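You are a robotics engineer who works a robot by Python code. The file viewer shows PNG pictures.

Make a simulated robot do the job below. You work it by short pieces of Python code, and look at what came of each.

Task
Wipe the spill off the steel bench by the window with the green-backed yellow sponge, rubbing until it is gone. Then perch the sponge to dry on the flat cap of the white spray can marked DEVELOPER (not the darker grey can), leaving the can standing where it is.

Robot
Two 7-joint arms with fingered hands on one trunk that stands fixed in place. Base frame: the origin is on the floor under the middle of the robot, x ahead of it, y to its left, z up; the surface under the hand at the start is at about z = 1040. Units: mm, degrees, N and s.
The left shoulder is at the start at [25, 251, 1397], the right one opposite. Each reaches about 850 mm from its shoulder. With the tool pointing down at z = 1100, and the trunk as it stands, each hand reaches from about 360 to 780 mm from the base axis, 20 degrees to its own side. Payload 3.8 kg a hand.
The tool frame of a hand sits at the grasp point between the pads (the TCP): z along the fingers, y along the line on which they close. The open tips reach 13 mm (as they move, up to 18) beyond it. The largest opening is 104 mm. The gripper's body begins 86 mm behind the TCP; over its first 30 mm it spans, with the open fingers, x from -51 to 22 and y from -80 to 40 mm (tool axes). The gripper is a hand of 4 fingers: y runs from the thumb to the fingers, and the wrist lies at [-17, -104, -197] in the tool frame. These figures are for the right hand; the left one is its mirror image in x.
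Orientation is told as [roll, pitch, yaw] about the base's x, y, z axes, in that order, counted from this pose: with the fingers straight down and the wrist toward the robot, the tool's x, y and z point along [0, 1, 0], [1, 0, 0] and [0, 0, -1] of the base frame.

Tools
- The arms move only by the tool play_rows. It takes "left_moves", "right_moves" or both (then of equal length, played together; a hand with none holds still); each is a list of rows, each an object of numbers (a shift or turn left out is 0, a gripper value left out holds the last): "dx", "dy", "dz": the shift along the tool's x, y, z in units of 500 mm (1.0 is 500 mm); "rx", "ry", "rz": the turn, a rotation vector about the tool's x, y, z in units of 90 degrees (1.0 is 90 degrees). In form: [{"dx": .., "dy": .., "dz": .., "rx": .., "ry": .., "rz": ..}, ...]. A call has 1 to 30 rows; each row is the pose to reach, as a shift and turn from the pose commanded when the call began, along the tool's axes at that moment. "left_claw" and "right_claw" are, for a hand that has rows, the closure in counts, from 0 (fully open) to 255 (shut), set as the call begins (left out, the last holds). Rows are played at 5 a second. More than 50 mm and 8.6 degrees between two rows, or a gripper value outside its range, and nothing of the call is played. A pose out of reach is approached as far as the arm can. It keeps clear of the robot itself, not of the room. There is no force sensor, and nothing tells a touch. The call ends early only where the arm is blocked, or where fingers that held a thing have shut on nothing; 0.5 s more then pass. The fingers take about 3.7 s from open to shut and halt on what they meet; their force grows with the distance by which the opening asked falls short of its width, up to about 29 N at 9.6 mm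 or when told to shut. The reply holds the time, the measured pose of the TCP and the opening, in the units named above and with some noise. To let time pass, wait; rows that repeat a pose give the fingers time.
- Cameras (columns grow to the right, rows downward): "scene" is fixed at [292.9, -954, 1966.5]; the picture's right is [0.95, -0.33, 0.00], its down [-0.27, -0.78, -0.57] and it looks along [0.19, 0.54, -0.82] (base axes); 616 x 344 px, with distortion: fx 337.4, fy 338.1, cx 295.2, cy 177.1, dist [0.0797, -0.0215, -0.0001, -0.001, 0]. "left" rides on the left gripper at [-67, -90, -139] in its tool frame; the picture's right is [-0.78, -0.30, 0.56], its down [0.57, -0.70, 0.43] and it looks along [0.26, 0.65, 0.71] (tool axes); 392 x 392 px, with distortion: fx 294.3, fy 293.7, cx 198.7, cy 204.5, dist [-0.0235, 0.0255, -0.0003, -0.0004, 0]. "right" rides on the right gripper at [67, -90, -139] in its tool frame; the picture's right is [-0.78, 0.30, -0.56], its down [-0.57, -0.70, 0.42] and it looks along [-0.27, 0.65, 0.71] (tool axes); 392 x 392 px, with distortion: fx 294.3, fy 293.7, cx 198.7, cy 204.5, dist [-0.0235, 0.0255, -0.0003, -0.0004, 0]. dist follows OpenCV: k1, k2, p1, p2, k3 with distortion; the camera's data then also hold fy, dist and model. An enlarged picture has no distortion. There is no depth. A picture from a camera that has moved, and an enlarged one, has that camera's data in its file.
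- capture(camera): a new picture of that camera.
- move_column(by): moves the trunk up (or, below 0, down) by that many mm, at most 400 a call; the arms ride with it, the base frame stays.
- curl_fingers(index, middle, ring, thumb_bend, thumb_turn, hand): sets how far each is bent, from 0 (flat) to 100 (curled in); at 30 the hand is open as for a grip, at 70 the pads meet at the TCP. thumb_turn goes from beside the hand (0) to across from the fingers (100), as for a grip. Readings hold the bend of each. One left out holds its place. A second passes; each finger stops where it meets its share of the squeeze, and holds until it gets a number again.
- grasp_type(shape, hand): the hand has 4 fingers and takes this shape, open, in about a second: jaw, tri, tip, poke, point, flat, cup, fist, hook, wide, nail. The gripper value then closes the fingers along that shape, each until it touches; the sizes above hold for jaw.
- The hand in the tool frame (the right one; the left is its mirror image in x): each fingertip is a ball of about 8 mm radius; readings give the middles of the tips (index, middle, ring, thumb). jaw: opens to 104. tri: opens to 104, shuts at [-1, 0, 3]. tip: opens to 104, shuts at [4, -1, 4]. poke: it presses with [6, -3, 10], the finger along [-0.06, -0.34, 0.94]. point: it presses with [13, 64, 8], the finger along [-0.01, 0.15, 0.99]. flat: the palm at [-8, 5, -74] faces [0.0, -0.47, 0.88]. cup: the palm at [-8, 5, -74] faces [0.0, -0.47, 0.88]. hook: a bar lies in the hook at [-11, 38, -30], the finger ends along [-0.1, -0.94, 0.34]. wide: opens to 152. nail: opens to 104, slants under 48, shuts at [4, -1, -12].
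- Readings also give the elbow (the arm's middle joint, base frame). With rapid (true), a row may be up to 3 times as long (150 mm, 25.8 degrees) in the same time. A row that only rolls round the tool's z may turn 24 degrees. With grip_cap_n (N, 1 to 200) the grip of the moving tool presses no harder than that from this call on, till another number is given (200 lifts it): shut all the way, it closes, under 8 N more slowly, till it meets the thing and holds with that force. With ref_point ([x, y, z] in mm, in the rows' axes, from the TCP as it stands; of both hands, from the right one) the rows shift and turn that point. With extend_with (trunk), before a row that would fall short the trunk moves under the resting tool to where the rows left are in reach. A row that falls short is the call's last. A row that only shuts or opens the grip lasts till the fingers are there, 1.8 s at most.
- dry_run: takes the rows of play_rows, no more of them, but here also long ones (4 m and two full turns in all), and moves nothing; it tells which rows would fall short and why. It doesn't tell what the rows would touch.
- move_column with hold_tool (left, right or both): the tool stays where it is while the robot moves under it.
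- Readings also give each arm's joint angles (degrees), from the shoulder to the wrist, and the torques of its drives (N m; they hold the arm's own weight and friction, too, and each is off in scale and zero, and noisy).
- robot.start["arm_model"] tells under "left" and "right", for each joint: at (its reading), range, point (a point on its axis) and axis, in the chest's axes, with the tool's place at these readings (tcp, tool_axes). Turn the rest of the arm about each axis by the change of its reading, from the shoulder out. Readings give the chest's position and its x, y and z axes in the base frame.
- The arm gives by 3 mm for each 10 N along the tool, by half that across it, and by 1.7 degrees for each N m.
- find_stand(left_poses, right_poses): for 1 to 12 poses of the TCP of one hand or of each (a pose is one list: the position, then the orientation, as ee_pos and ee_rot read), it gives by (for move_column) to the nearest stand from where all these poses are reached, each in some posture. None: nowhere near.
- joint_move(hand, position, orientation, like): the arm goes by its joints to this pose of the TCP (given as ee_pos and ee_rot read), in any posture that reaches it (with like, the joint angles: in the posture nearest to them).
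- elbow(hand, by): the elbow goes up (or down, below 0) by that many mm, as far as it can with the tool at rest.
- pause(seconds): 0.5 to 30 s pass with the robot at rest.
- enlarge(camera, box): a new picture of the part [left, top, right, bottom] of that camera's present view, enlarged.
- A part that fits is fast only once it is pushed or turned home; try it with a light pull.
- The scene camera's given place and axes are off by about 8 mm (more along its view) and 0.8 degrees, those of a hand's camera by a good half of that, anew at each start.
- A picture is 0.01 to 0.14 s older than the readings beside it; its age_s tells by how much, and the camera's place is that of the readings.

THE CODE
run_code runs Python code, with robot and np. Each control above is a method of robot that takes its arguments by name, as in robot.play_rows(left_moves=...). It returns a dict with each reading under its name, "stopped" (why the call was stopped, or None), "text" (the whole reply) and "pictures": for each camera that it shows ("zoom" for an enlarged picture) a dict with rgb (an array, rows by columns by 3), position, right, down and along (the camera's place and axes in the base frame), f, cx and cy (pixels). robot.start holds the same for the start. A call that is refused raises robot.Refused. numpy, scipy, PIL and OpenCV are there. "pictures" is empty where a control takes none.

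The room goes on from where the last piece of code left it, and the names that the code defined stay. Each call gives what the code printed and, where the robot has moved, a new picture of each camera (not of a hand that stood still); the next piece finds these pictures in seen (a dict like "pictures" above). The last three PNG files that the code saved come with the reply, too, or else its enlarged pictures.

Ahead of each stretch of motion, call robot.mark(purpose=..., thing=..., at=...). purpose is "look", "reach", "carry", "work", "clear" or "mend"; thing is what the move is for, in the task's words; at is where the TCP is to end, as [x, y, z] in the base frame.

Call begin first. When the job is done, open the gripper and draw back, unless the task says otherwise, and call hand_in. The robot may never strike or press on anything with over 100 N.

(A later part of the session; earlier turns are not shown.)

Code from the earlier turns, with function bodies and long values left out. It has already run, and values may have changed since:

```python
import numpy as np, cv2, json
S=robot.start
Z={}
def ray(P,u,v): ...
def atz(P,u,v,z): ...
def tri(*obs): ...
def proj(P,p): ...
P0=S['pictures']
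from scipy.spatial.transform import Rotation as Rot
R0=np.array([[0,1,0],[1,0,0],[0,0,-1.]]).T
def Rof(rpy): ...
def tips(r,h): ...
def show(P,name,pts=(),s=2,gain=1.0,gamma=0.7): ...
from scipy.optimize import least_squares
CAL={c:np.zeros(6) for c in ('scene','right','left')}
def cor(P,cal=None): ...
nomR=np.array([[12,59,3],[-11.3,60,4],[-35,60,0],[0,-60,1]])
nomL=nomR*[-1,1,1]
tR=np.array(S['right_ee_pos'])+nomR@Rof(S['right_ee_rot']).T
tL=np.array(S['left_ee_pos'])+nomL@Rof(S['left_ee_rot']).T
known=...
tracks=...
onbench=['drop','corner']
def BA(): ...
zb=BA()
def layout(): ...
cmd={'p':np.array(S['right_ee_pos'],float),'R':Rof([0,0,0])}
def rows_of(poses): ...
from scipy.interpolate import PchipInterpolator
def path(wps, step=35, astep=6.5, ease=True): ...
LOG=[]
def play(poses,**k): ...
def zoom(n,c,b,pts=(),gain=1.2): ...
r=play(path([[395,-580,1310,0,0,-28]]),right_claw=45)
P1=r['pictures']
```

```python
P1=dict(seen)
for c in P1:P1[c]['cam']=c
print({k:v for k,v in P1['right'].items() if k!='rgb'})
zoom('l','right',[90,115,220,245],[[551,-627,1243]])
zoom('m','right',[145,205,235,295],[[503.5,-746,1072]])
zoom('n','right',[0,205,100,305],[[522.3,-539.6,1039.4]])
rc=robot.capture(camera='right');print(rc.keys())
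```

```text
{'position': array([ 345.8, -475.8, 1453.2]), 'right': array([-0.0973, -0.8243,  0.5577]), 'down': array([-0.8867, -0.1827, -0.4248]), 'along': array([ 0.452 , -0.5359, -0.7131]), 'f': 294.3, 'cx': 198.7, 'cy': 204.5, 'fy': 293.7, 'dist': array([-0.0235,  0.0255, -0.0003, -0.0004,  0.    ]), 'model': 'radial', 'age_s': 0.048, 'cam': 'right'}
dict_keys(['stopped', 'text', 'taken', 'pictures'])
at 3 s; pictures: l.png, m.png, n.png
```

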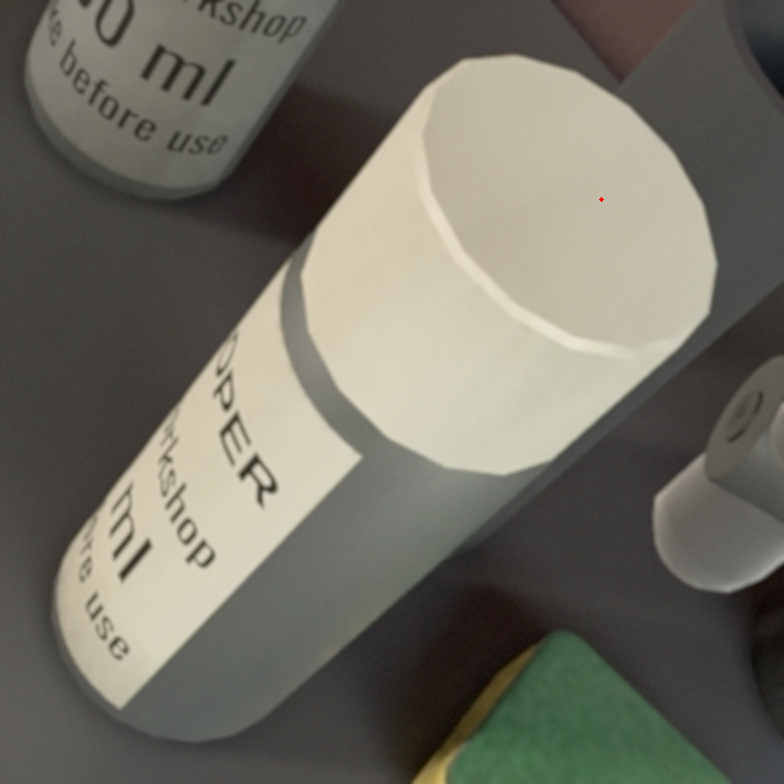

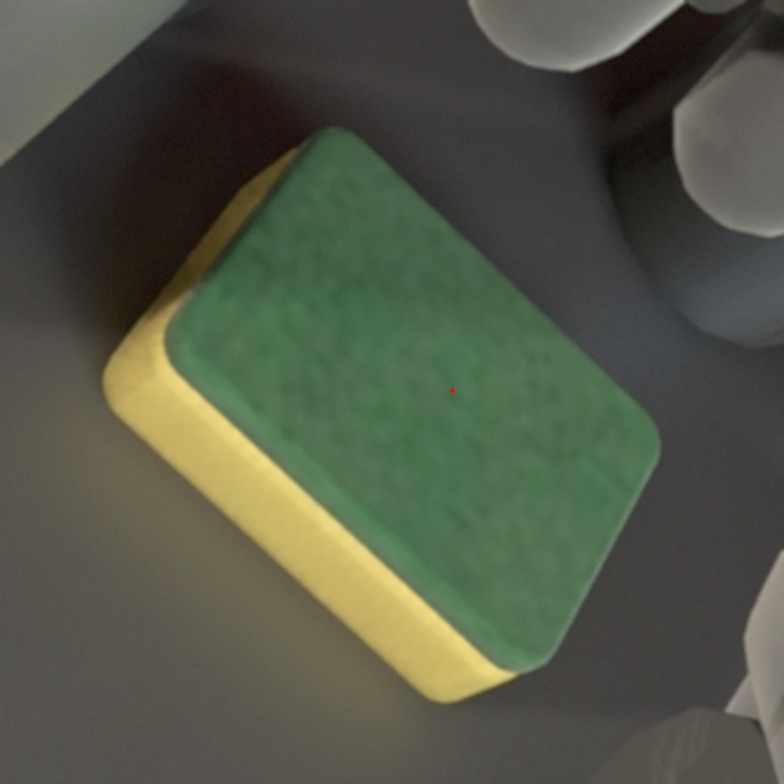

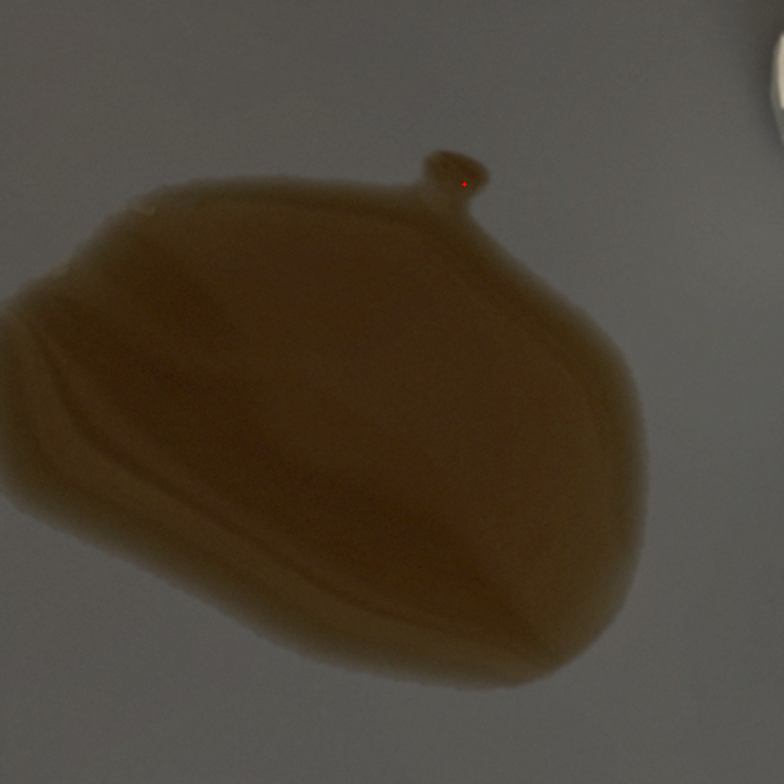

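```python
tracks['drop'].append((Z['n'],228,87))
tracks['s1']=[(Z['b'],389,96),(Z['m'],166.5,56.5)]
tracks['s2']=[(Z['b'],343,287),(Z['m'],336,216)]
tracks['s3']=[(Z['b'],211,243),(Z['m'],264,343)]
tracks['s4']=[(Z['b'],261,55),(Z['m'],78,170)]
tracks['cap']=[(Z['c'],407,96),(Z['l'],285,99.5)]
tracks['gcap']=[(Z['k'],366,65),(P1['right'],163,43)]
tracks['pipe']=[(Z['k'],312.5,193),(P1['right'],227,123)]
zb=BA();layout()
J=cor(Z['j'])
def circ(pts):
    pts=np.array(pts)[:,:2];A=np.c_[2*pts,np.ones(len(pts))];s=np.linalg.lstsq(A,(pts**2).sum(1),rcond=None)[0]
    return s[:2].round(1),np.sqrt(s[2]+s[:2]@s[:2]).round(1)
print('round base',circ([atz(J,u/2,v/2,zb) for u,v in [(390,420),(405,510),(445,572),(510,617),(575,630),(640,615)]]))
for h in (70,80,90,100):print(h,circ([atz(J,u/2,v/2,zb+h) for u,v in [(480,340),(520,213),(637,171),(765,228),(833,365),(805,490),(680,546),(545,483)]]))
print('can base',circ([atz(cor(Z['l']),u/2,v/2,zb) for u,v in [(52,610),(65,665),(100,710),(150,738),(200,742),(245,728)]]))
print('sp bottom',[atz(cor(Z['m']),u/2,v/2,zb).round(1) for u,v in [(115,412),(425,695)]])
```

```text
cost 8.75957691873396 zb 1040.2659309721892 {'scene': array([-8.47,  3.98,  2.34, -0.48, -0.16, -0.7 ]), 'right': array([-1.78, -2.67,  4.69,  0.14, -0.08, -0.34]), 'left': array([ 2.2 ,  1.05, -1.38, -0.1 ,  0.21,  0.05])}
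drop (array([ 523.3, -539.1, 1040. ]), [0.6, 0.2, 0.7])
ch1 (array([ 563.4, -133.5, 1080.8]), [1.6, 1.3, 0.8])
ch2 (array([ 616.6, -186.2, 1078.6]), [0.4, 0.1, 0.5])
ch3 (array([ 281.4, -405.4, 1067.6]), [0.2, 0.2])
ch4 (array([ 334.6, -464.3, 1078.5]), [0.6, 0.6])
corner (array([ 604.9,  -35.9, 1041.5]), [0.2, 0.2])
s1 (array([ 560. , -726.2, 1069. ]), [0.4, 0.4])
s2 (array([ 501.9, -801.9, 1069. ]), [0.4, 0.4])
s3 (array([ 451.1, -763.1, 1064.2]), [0.2, 0.2])
s4 (array([ 508.7, -686.3, 1066.8]), [0.2, 0.2])
cap (array([ 553.4, -624. , 1238. ]), [0.1, 0.1])
gcap (array([ 721.3, -604.7, 1237.2]), [0.3, 0.3])
pipe (array([ 622.1, -696.8, 1237.4]), [0.1, 0.1])
spill [[490.0, -478.0], [463.0, -483.0], [439.0, -529.0], [436.0, -559.0], [452.0, -575.0], [482.0, -575.0], [501.0, -561.0], [517.0, -540.0], [528.0, -541.0], [517.0, -509.0], [509.0, -493.0]]
spill R [[513.0, -495.0], [488.0, -475.0], [465.0, -482.0], [442.0, -521.0], [437.0, -562.0], [460.0, -576.0], [489.0, -571.0], [523.0, -539.0]]
25 [[509.0, -686.0], [562.0, -725.0], [502.0, -801.0], [451.0, -763.0]] [ 506.07139463 -743.91264901 1065.26593097] [np.float64(96.9), np.float64(65.4), np.float64(96.5), np.float64(63.9)]
30 [[508.0, -687.0], [560.0, -726.0], [501.0, -802.0], [450.0, -764.0]] [ 504.83504287 -745.07844204 1070.26593097] [np.float64(96.4), np.float64(65.1), np.float64(96.0), np.float64(63.5)]
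35 [[507.0, -689.0], [558.0, -728.0], [500.0, -803.0], [449.0, -765.0]] [ 503.59869111 -746.24423508 1075.26593097] [np.float64(95.8), np.float64(64.7), np.float64(95.4), np.float64(63.1)]
sp bottom [ 455.81368209 -767.00399881 1040.26593097] [ 497.17126208 -797.79425563 1040.26593097]
cap 180 [ 560.  -616.3 1220.3] 65.2637623003757
cap 190 [ 556.3 -620.8 1230.3] 64.3842402726373
cap 200 [ 552.6 -625.4 1240.3] 63.50471824489875
cap 210 [ 548.9 -629.9 1250.3] 62.62519621716021
can base [[522.0, -611.0], [520.0, -632.0], [528.0, -647.0], [541.0, -655.0], [561.0, -656.0], [581.0, -645.0]]
can base R [[578.0, -602.0], [563.0, -596.0], [543.0, -598.0], [529.0, -610.0]]
pipe base [ 620.32976276 -700.44453726 1040.26593097] [array([ 644., -680., 1190.]), array([ 630., -691., 1220.]), array([ 621., -698., 1240.]), array([ 611., -705., 1260.])]
grey [array([ 732., -596., 1220.]), array([ 720., -606., 1240.]), array([ 708., -616., 1260.]), array([ 696., -625., 1280.])]
round [ 570.13997304 -856.05575701 1040.26593097] [array([ 583., -850., 1100.]), array([ 576., -853., 1120.]), array([ 569., -855., 1140.])]
flat bar [array([ 261., -436., 1055.]), array([ 316., -491., 1055.]), array([ 133., -668., 1055.])]
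round base (array([ 571.6, -854.3]), np.float64(33.9))
70 (array([ 579.3, -851. ]), np.float64(35.5))
80 (array([ 575.8, -852.2]), np.float64(35.1))
90 (array([ 572.3, -853.3]), np.float64(34.7))
100 (array([ 568.9, -854.5]), np.float64(34.3))
can base (array([ 551.7, -624.5]), np.float64(32.1))
sp bottom [array([ 504.1, -691.6, 1040.3]), array([ 454.4, -756.2, 1040.3])]
at 3 s; pictures: none, as the robot has not moved
```

```python
robot.mark(purpose='reach',thing='green-backed yellow sponge',at=[508.3,-740.5,1060.5])
r=play(path([[455,-690,1230,0,0,-36],[503,-738,1145,0,0,-37.5],[509,-741.5,1095,0,0,-37.5]]))
zoom('o','right',[80,150,310,380],[[505.3,-744.5,1068]])
zoom('p','scene',[290,230,410,330],[[505.3,-744.5,1068]]+list(tips(r,'right')))
```

```text
t 5.6 cmd [ 509.  -741.5 1095. ] {'ee_pos': [510.1, -741.7, 1096.3], 'ee_rot': [0.0, 0.0, -37.4], 'width': 84.8, 'shape': 'jaw', 'bend': [37.0, 38.0, 37.0, 37.0, 98.0], 'fingertips': [[11.1, 49.9, 3.3], [-11.2, 49.7, 4.1], [-34.3, 51.8, 0.1], [-0.2, -51.8, 3.4]], 'joint angles': [59.0, 68.0, -58.3, 46.4, 69.7, -47.5, 17.8], 'joint torques': [11.03, 8.45, 5.12, 1.15, -0.16, 0.89, 0.06], 'elbow': [154.4, -539.2, 1335.3]} [8.6, -2.8, 1396.9]
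at 6 s; pictures: scene, right, o.png, p.png
```

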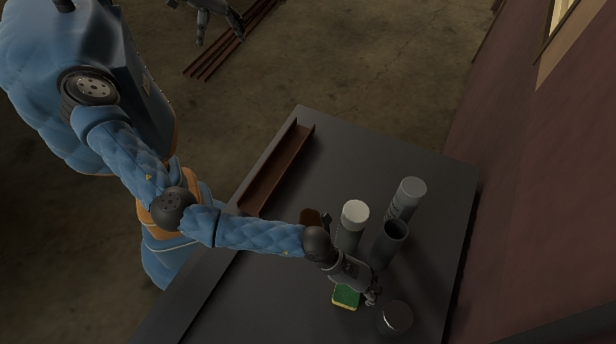

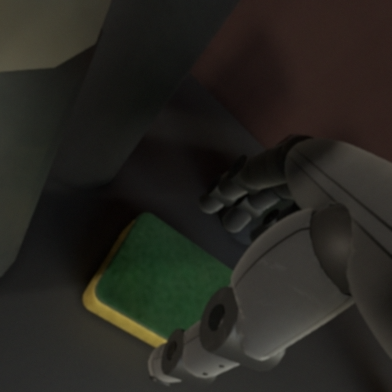

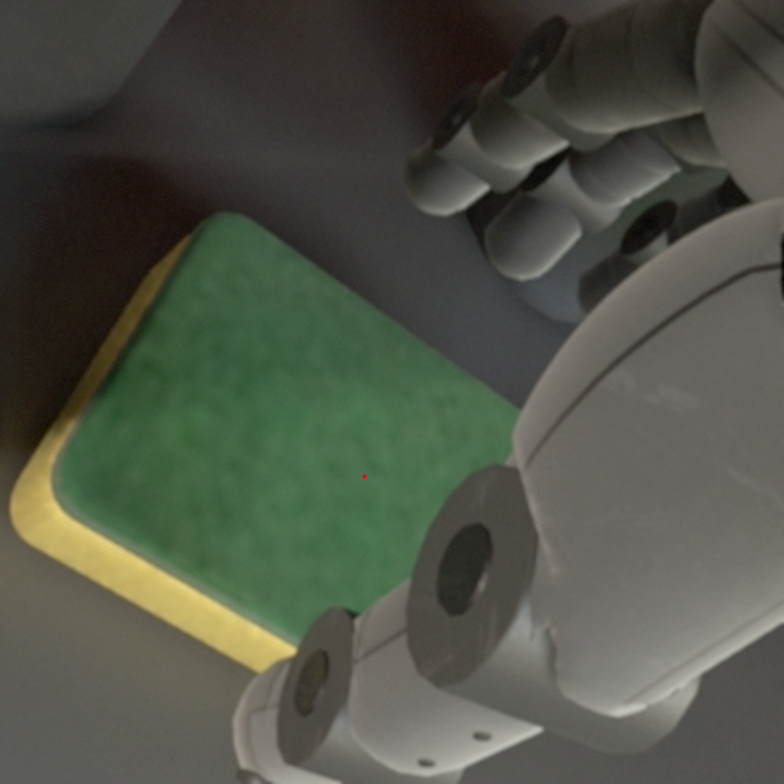

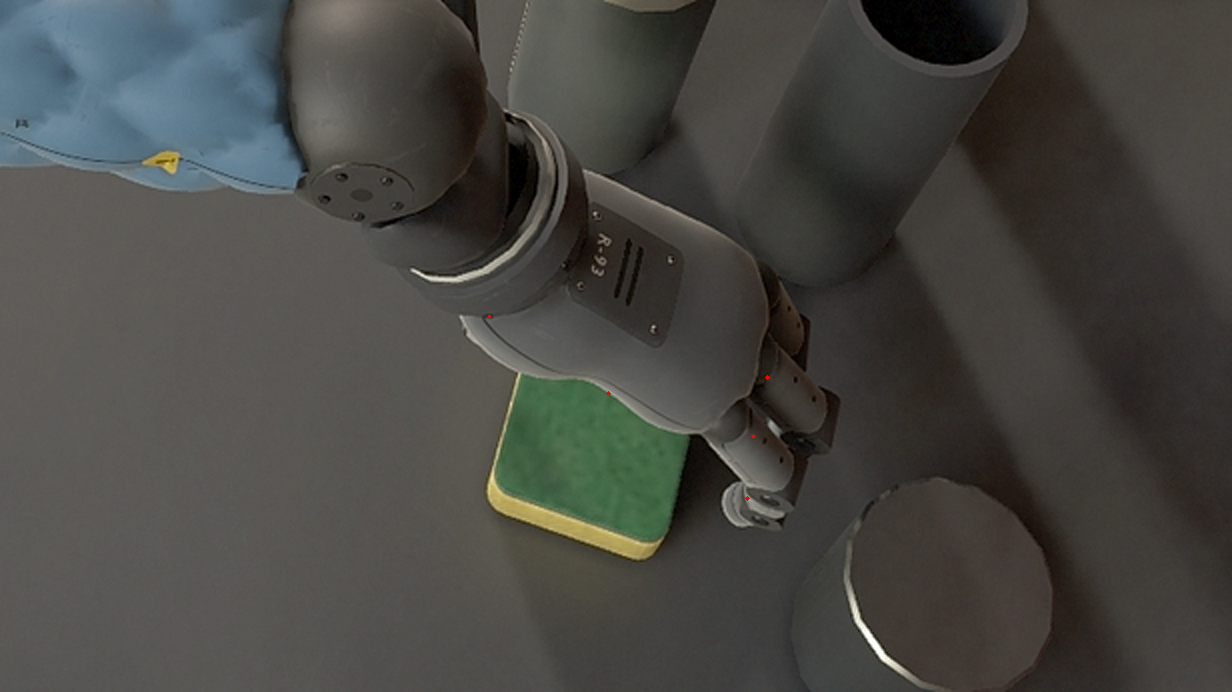

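```python
O=cor(Z['o'])
print([atz(O,u/2,v/2,1067).round(1) for u,v in [(219,197),(40,497)]], [atz(O,u/2,v/2,1041).round(1) for u,v in [(25,542),(255,671)]])
tracks['s1'].append((Z['o'],109.5,98.5));tracks['s4'].append((Z['o'],20,248.5))
zb=BA()
```

```text
[array([ 564.3, -725.1, 1067. ]), array([ 510.6, -684.1, 1067. ])] [array([ 507.1, -688.7, 1041. ]), array([ 476.1, -729. , 1041. ])]
cost 12.433869388243828 zb 1039.0225498322527 {'scene': array([-8.91,  4.56,  2.93, -0.4 , -0.1 , -0.85]), 'right': array([-0.69, -1.54,  5.05,  0.44, -0.34, -0.35]), 'left': array([ 1.18,  1.68, -0.62, -0.16,  0.11,  0.06])}
drop (array([ 525.1, -537.8, 1038.5]), [0.5, 0.3, 0.4])
ch1 (array([ 564.6, -130.8, 1079.5]), [1.7, 1.2, 0.6])
ch2 (array([ 617.9, -183.6, 1077.4]), [0.5, 0.4, 0.4])
ch3 (array([ 282.4, -404.7, 1066.6]), [0.3, 0.3])
ch4 (array([ 335.8, -463.4, 1077.4]), [0.6, 0.6])
corner (array([ 606.2,  -33. , 1040.1]), [0.2, 0.2])
s1 (array([ 562.4, -725. , 1068.3]), [0.2, 1.1, 1.2])
s2 (array([ 503.8, -801.1, 1068.4]), [0.5, 0.5])
s3 (array([ 452.9, -762.4, 1063.7]), [0.2, 0.2])
s4 (array([ 510.3, -685.3, 1066.1]), [0.3, 0.5, 0.4])
cap (array([ 554.1, -623.4, 1238.2]), [0.4, 0.4])
gcap (array([ 722.3, -603.6, 1237.5]), [0.3, 0.3])
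pipe (array([ 623.1, -696. , 1237.4]), [0.1, 0.1])
at 6 s; pictures: none, as the robot has not moved
```

```python
robot.mark(purpose='reach',thing='green-backed yellow sponge',at=[510,-739.3,1060])
r=play(path([[509.3,-739.3,1058.7,0,0,-37.5]],step=22))
r=play([(cmd['p'],cmd['R'])],right_claw=255,grip_cap_n=22)
zoom('q','right',[80,150,310,380])
zoom('r','scene',[290,230,410,330])
```

```text
t 6.9 cmd [ 509.3 -739.3 1058.7] {'ee_pos': [509.0, -738.2, 1061.0], 'ee_rot': [0.0, 0.0, -37.4], 'width': 84.8, 'shape': 'jaw', 'bend': [37.0, 38.0, 37.0, 37.0, 98.0], 'fingertips': [[11.1, 49.9, 3.3], [-11.2, 49.7, 4.1], [-34.3, 51.8, 0.1], [-0.2, -51.8, 3.4]], 'joint angles': [55.5, 65.4, -58.0, 43.1, 70.4, -43.3, 17.2], 'joint torques': [12.36, 9.1, 5.27, 0.87, -0.07, 0.77, 0.02], 'elbow': [158.6, -532.8, 1317.0]} [8.6, -2.7, 1396.9]
t 11.0 cmd [ 509.3 -739.3 1058.7] {'ee_pos': [510.6, -738.5, 1061.7], 'ee_rot': [0.0, 0.0, -37.4], 'width': 9.8, 'shape': 'jaw', 'bend': [71.0, 71.0, 70.0, 60.0, 99.0], 'fingertips': [[6.9, 5.2, 3.6], [-10.0, 1.8, 4.2], [-30.3, 3.7, 2.1], [2.1, -30.6, 3.7]], 'joint angles': [55.6, 65.4, -58.0, 43.0, 70.4, -43.3, 17.1], 'joint torques': [11.36, 8.54, 4.82, 0.7, -0.01, 0.52, 0.0], 'elbow': [158.6, -532.8, 1317.0]} [8.6, -2.6, 1396.9]
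at 11 s; pictures: scene, right, q.png, r.png
```

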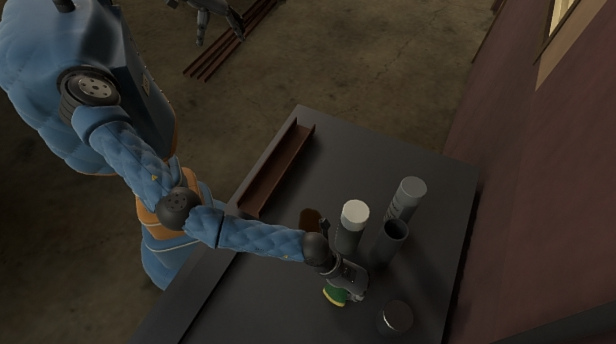

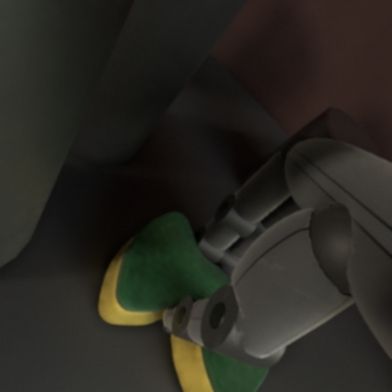

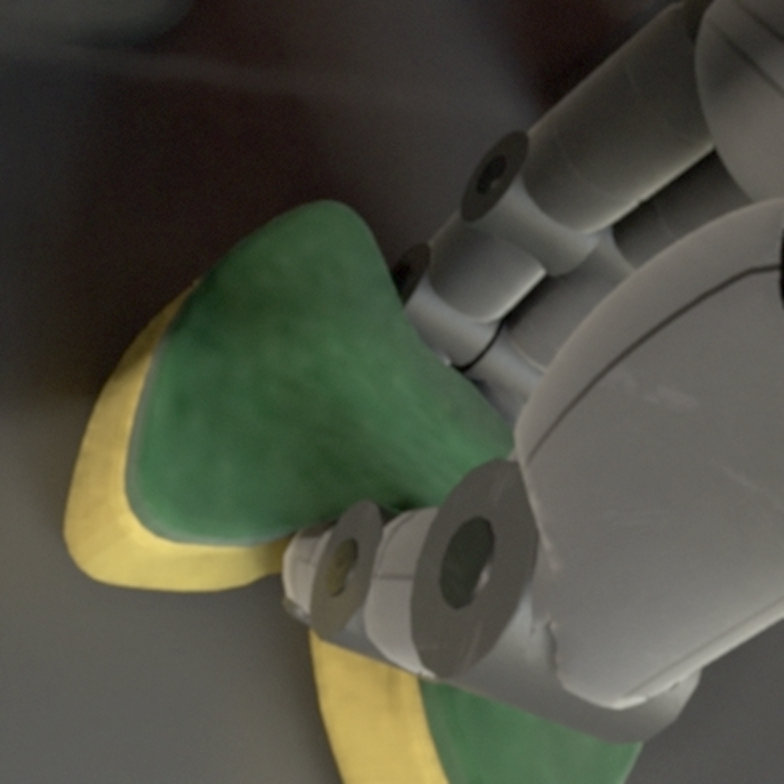

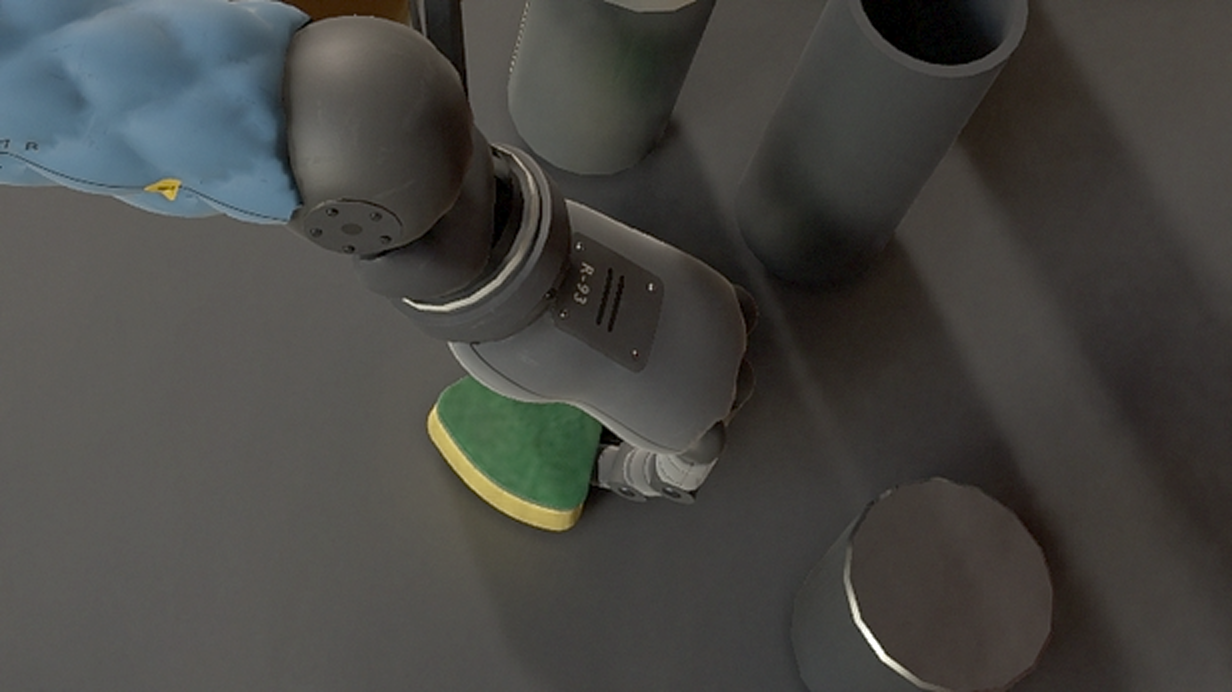

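```python
robot.mark(purpose='mend',thing='green-backed yellow sponge',at=[510,-739.3,1060])
r=play([(cmd['p'],cmd['R'])],right_claw=160)
print(r['text'][-400:])
zoom('q','right',[80,150,310,380])
zoom('r','scene',[290,230,410,330])
```

```text
t 12.5 cmd [ 509.3 -739.3 1058.7] {'ee_pos': [509.0, -738.8, 1061.1], 'ee_rot': [0.0, 0.0, -37.4], 'width': 45.1, 'shape': 'jaw', 'bend': [52.0, 52.0, 52.0, 56.0, 100.0], 'fingertips': [[10.3, 32.4, 2.8], [-10.6, 31.7, 2.2], [-32.5, 31.4, 0.1], [0.1, -24.2, 1.6]], 'joint angles': [55.5, 65.4, -58.0, 43.1, 70.4, -43.3, 17.2], 'joint torques': [11.59, 9.25, 5.22, 0.89, -0.02, 0.82, 0.01], 'elbow': [158.6, -532.8, 1317.0]} [8.7, -2.7, 1396.9]
1.6]]
right_joint angles: [55.5, 65.4, -58.0, 43.1, 70.4, -43.3, 17.2]
right_joint torques: [11.59, 9.25, 5.22, 0.89, -0.02, 0.82, 0.01]
right_elbow: [158.6, -532.8, 1317.0]
right joints allow a turn about the tool's z of: [50.0, -10.0]
trunk travel left (down, up): [-547.0, 209.0]
chest position: [8.7, -2.7, 1396.9]
chest axes: [[0.9999, 0.0, -0.0153], [0.0, 1.0, 0.002], [0.0153, -0.002, 0.9999]]
at 13 s; pictures: scene, right, q.png, r.png
```

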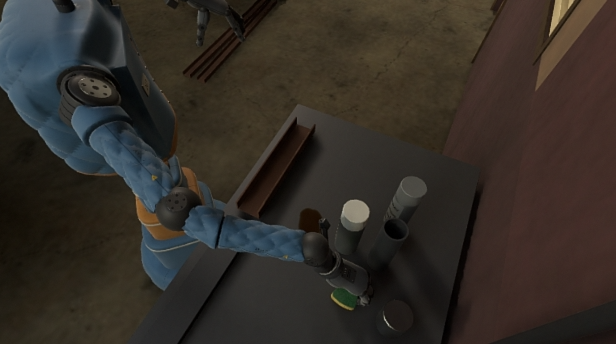

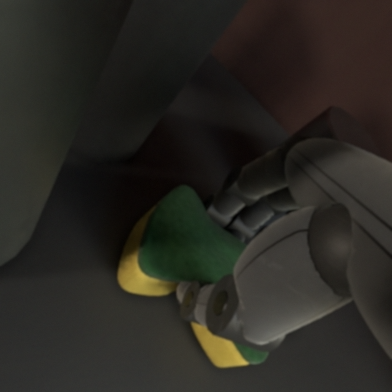

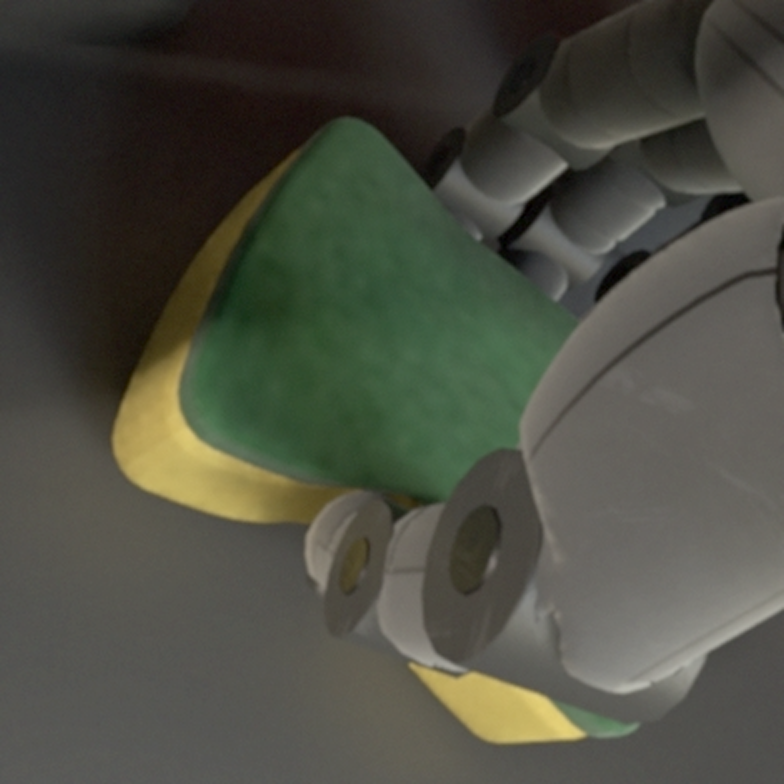

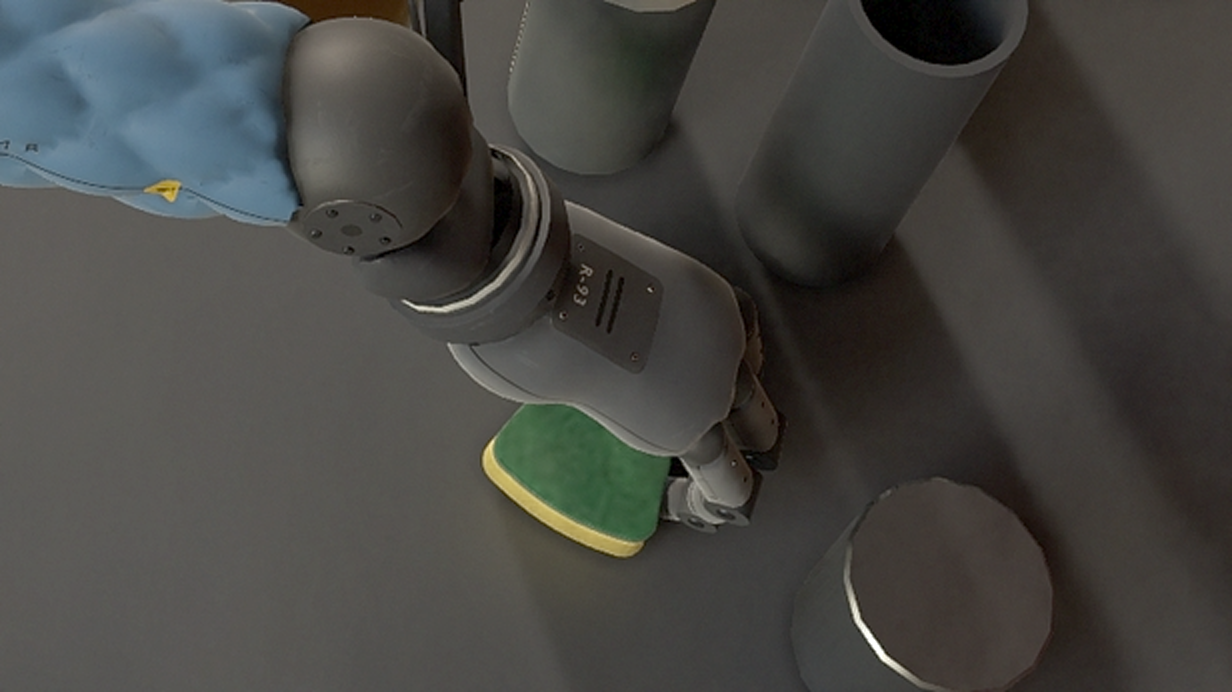

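```python
OBS={'white':(553,-624,33,1239),'pipe':(622,-697,31,1239),'round':(572.5,-853.5,36,1132),'grey':(722,-604,33,1239)}
HP=[(43,30,21,2),(43,-38,21,2),(-55,30,21,2),(-55,-38,21,2),(-58,0,21,2),(47,0,21,2),(0,30,21,2),(-25,30,21,2),(20,30,21,2),
    (11,38,-20,14),(-11,38,-20,14),(-34,38,-20,14),(-36,40,-45,14),(12,40,-45,14),(-36,20,-90,18),(10,20,-90,16),(-33,-30,-110,20),(-17,-70,-150,44),(-17,-104,-197,45),(67,-90,-139,25)]
def clear(poses):
    out={}
    for n,(x,y,rad,top) in OBS.items():
        m=1e9
        for p,R in poses:
            for h in HP:
                q=p+R@np.array(h[:3]);dr=np.hypot(q[0]-x,q[1]-y)-rad;dz=q[2]-top
                d=np.hypot(max(dr,0),max(dz,0)) if max(dr,dz)>0 else max(dr,dz)
                m=min(m,d-h[3])
        out[n]=round(float(m),1)
    return out
def tn(t,n): return [(n+t)*2**-.5,(t-n)*2**-.5]
ps=path([[503,-737,1078,0,0,-35],[465,-720,1088,0,0,-18],[425,-660,1088,0,0,10],[*tn(-115,707),1066,0,0,30]],astep=7.5)
print(len(ps),clear(ps))
test=[(np.array([*tn(t,n),1054]),Rof([0,0,30])) for n in (685,720) for t in (-115,-80,-50,-20,30)]
print(clear(test),robot.dry_run(right_moves=rows_of(ps+test))['text'])
```

```text
12 {'white': 22.2, 'pipe': 37.6, 'round': 33.7, 'grey': 168.5}
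{'white': 18.5, 'pipe': 119.3, 'round': 204.3, 'grey': 126.4} every row is in reach
right fingertips at the last pose, as now bent (base frame): [[548.0, -466.0, 1052.0], [558.0, -483.0, 1052.0], [566.0, -503.0, 1055.0], [506.0, -499.0, 1052.0]]
at 13 s; pictures: scene
```

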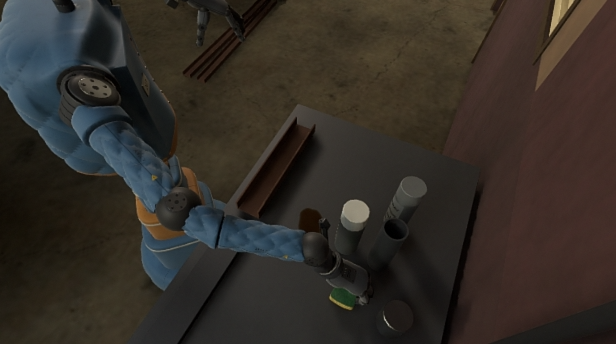

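```python
robot.mark(purpose='carry',thing='green-backed yellow sponge',at=[*tn(-115,707),1066])
r=play(ps)
zoom('q','right',[60,110,310,360])
zoom('r','scene',[250,185,370,285])
```

```text
t 16.4 cmd [ 418.6 -581.2 1066. ] {'ee_pos': [417.0, -580.0, 1068.5], 'ee_rot': [0.1, 0.0, 30.2], 'width': 38.4, 'shape': 'jaw', 'bend': [52.0, 54.0, 57.0, 57.0, 100.0], 'fingertips': [[10.1, 31.0, 4.5], [-11.0, 29.3, 4.4], [-32.0, 25.4, 0.9], [1.2, -29.2, 3.4]], 'joint angles': [31.9, 87.0, -51.8, 79.1, 124.6, -44.0, -58.3], 'joint torques': [8.16, 12.12, 7.52, -0.24, 0.41, 0.34, 0.09], 'elbow': [64.3, -568.8, 1370.6]} [8.2, -2.7, 1396.9]
at 16 s; pictures: scene, right, q.png, r.png
```

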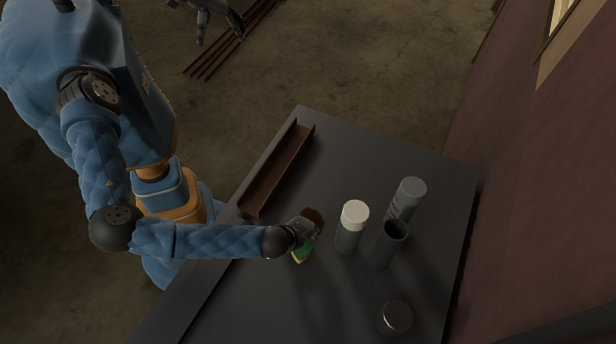

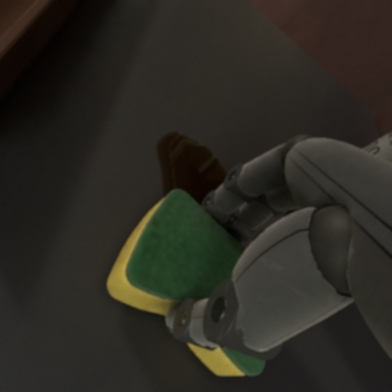

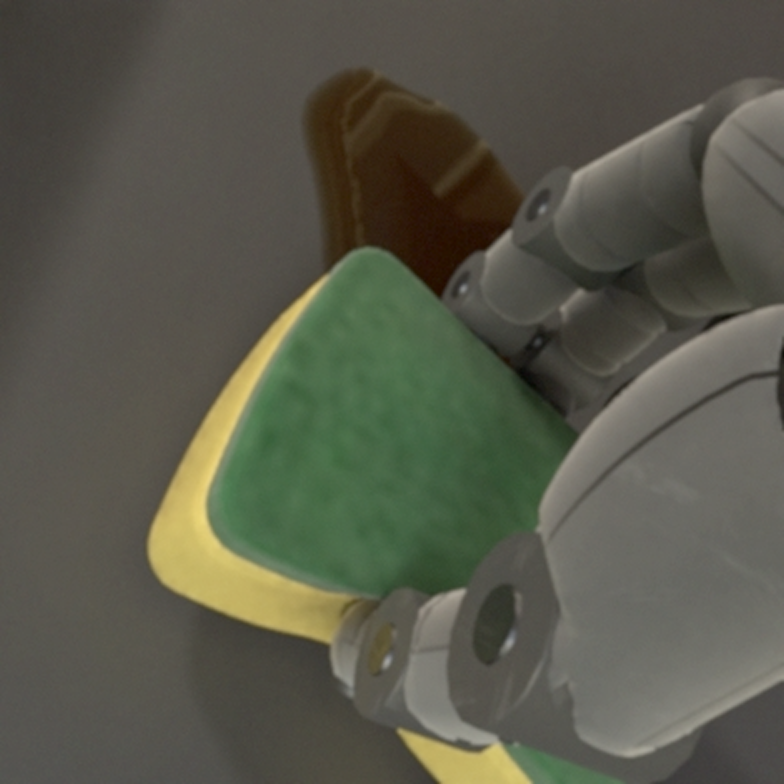

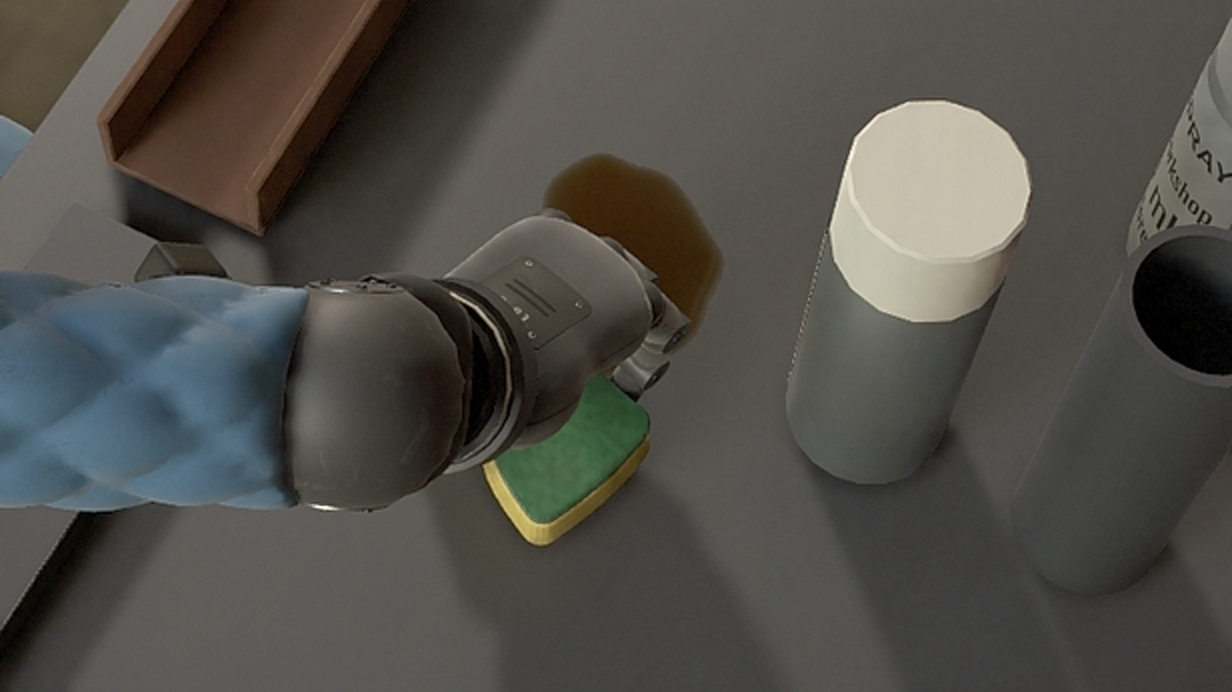

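```python
RW=Rof([0,0,30])
def W(t,n,z): return (np.array([*tn(t,n),z]),RW)
ps=[W(-115,708,1060),W(-114,709,1055)]
N=26
for i in range(1,N+1):
    a=2*np.pi*i/N
    ps.append(W(-42-72*np.cos(a),709,1054.5))
print(clear(ps))
robot.mark(purpose='work',thing='spill on the steel bench',at=list(map(float,ps[-1][0])))
r=play(ps)
zoom('q','right',[60,110,310,360])
zoom('r','scene',[250,185,370,285])
```

```text
{'white': 27.4, 'pipe': 129.8, 'round': 215.1, 'grey': 137.1}
t 22.5 cmd [ 420.7 -581.9 1054.5] {'ee_pos': [418.4, -580.7, 1058.1], 'ee_rot': [-0.1, 0.1, 30.2], 'width': 38.4, 'shape': 'jaw', 'bend': [52.0, 53.0, 52.0, 57.0, 100.0], 'fingertips': [[9.6, 31.4, 5.0], [-11.0, 29.3, 4.4], [-32.6, 30.0, 1.2], [0.7, -26.9, 2.6]], 'joint angles': [32.9, 85.4, -53.1, 77.4, 124.3, -43.7, -59.2], 'joint torques': [5.74, 12.72, 5.9, -0.37, 0.18, 0.18, -0.03], 'elbow': [67.5, -569.5, 1364.5]} [7.7, -2.6, 1396.7]
at 22 s; pictures: scene, right, q.png, r.png
```

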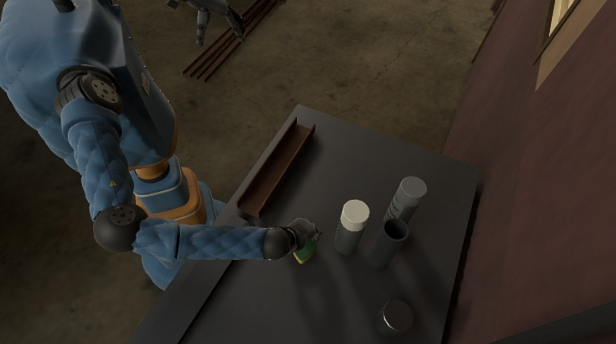

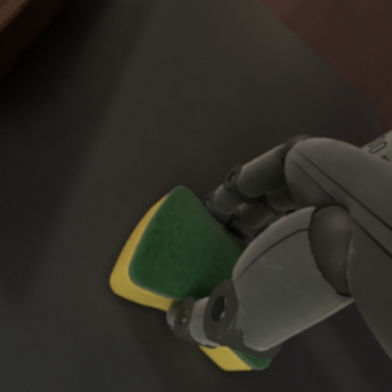

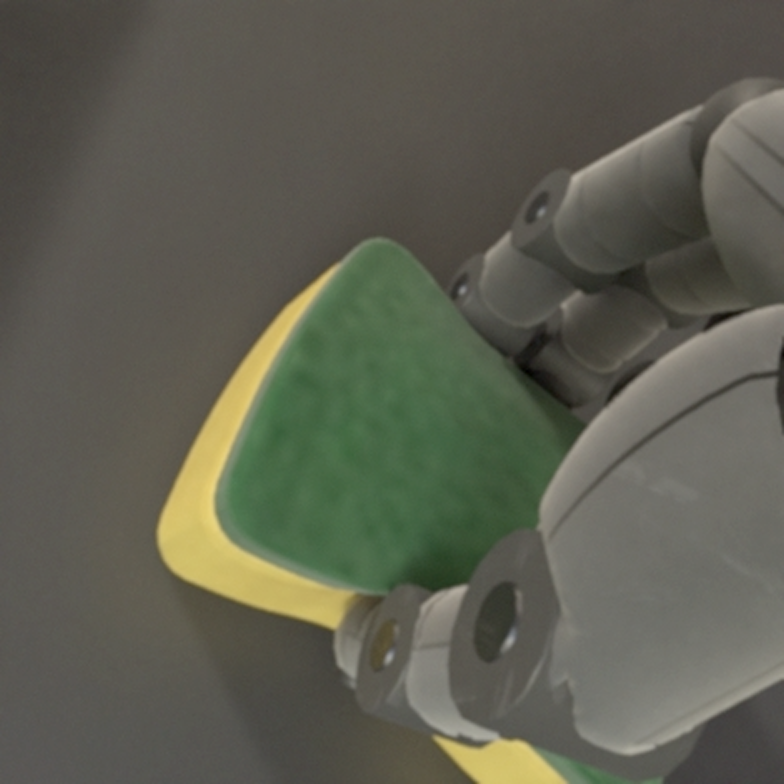

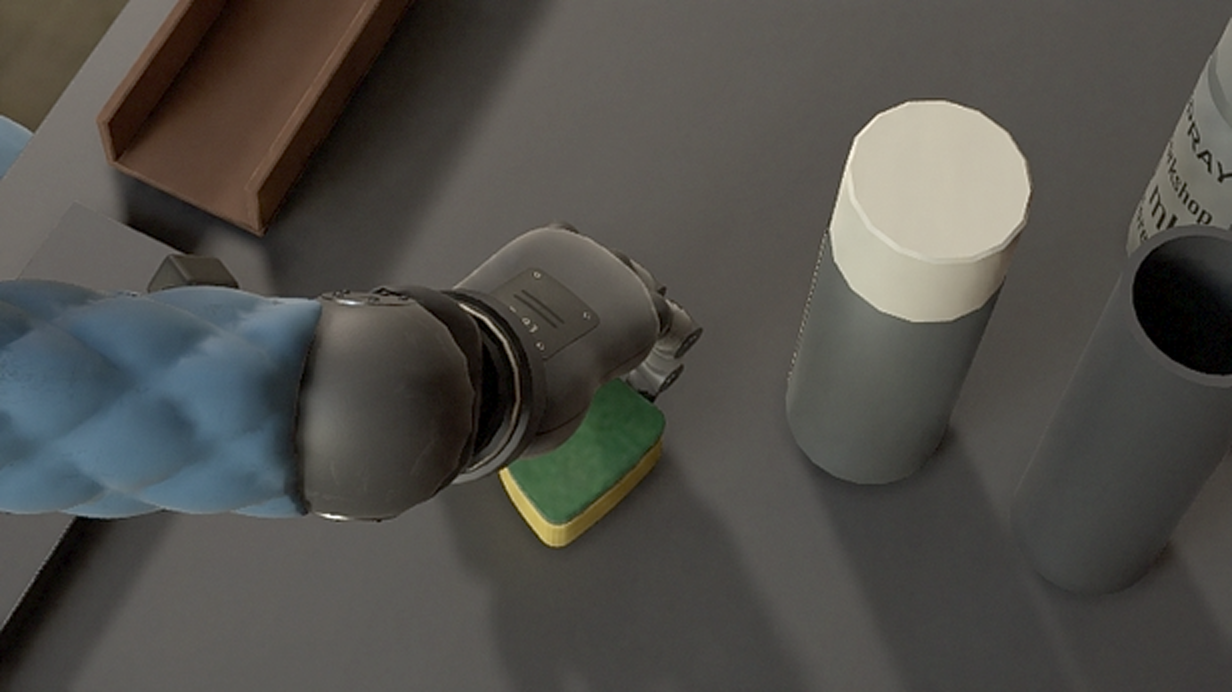

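```python
ps=[]
N=22
for i in range(1,N+1):
    a=2*np.pi*i/N
    ps.append(W(-42-72*np.cos(a),708+14*np.tanh(2*np.sin(a)),1054.0))
print(clear(ps))
robot.mark(purpose='work',thing='spill on the steel bench',at=list(map(float,ps[-1][0])))
r=play(ps)
ps=path([[420,-585,1085,0,0,28],[425,-615,1190,0,0,10],[445,-630,1270,0,0,-5]])
print(clear(ps))
robot.mark(purpose='carry',thing='green-backed yellow sponge',at=[554,-620,1260])
r=play(ps)
zoom('s','right',[0,110,280,390])
zoom('t','scene',[285,190,385,265])
zoom('u','scene',[250,185,370,285])
```

```text
{'white': 15.6, 'pipe': 117.6, 'round': 208.9, 'grey': 130.0}
t 27.4 cmd [ 420.  -581.2 1054. ] {'ee_pos': [417.9, -578.8, 1055.7], 'ee_rot': [0.0, 0.1, 30.2], 'width': 38.4, 'shape': 'jaw', 'bend': [54.0, 54.0, 51.0, 56.0, 100.0], 'fingertips': [[9.5, 29.4, 3.8], [-11.0, 29.3, 4.4], [-31.7, 33.7, 1.6], [0.1, -25.0, 2.9]], 'joint angles': [34.5, 85.7, -55.3, 77.9, 124.7, -43.1, -59.2], 'joint torques': [6.8, 11.76, 6.27, -0.77, 0.01, 0.44, 0.0], 'elbow': [65.5, -569.9, 1366.7]} [7.3, -2.8, 1396.6]
{'white': 34.8, 'pipe': 109.8, 'round': 183.7, 'grey': 198.1}
t 29.8 cmd [ 445. -630. 1270.] {'ee_pos': [442.3, -630.9, 1272.5], 'ee_rot': [-0.1, 0.0, -5.2], 'width': 38.4, 'shape': 'jaw', 'bend': [53.0, 53.0, 50.0, 57.0, 100.0], 'fingertips': [[8.2, 29.7, 3.3], [-11.0, 29.3, 4.4], [-31.2, 34.3, 0.4], [0.4, -27.2, 2.6]], 'joint angles': [45.2, 91.3, -32.1, 84.7, 90.1, -65.3, -1.1], 'joint torques': [8.05, 10.4, 8.3, 0.3, 0.05, 0.75, 0.06], 'elbow': [49.5, -572.8, 1407.0]} [7.8, -2.6, 1396.7]
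at 30 s; pictures: scene, right, s.png, t.png, u.png
```

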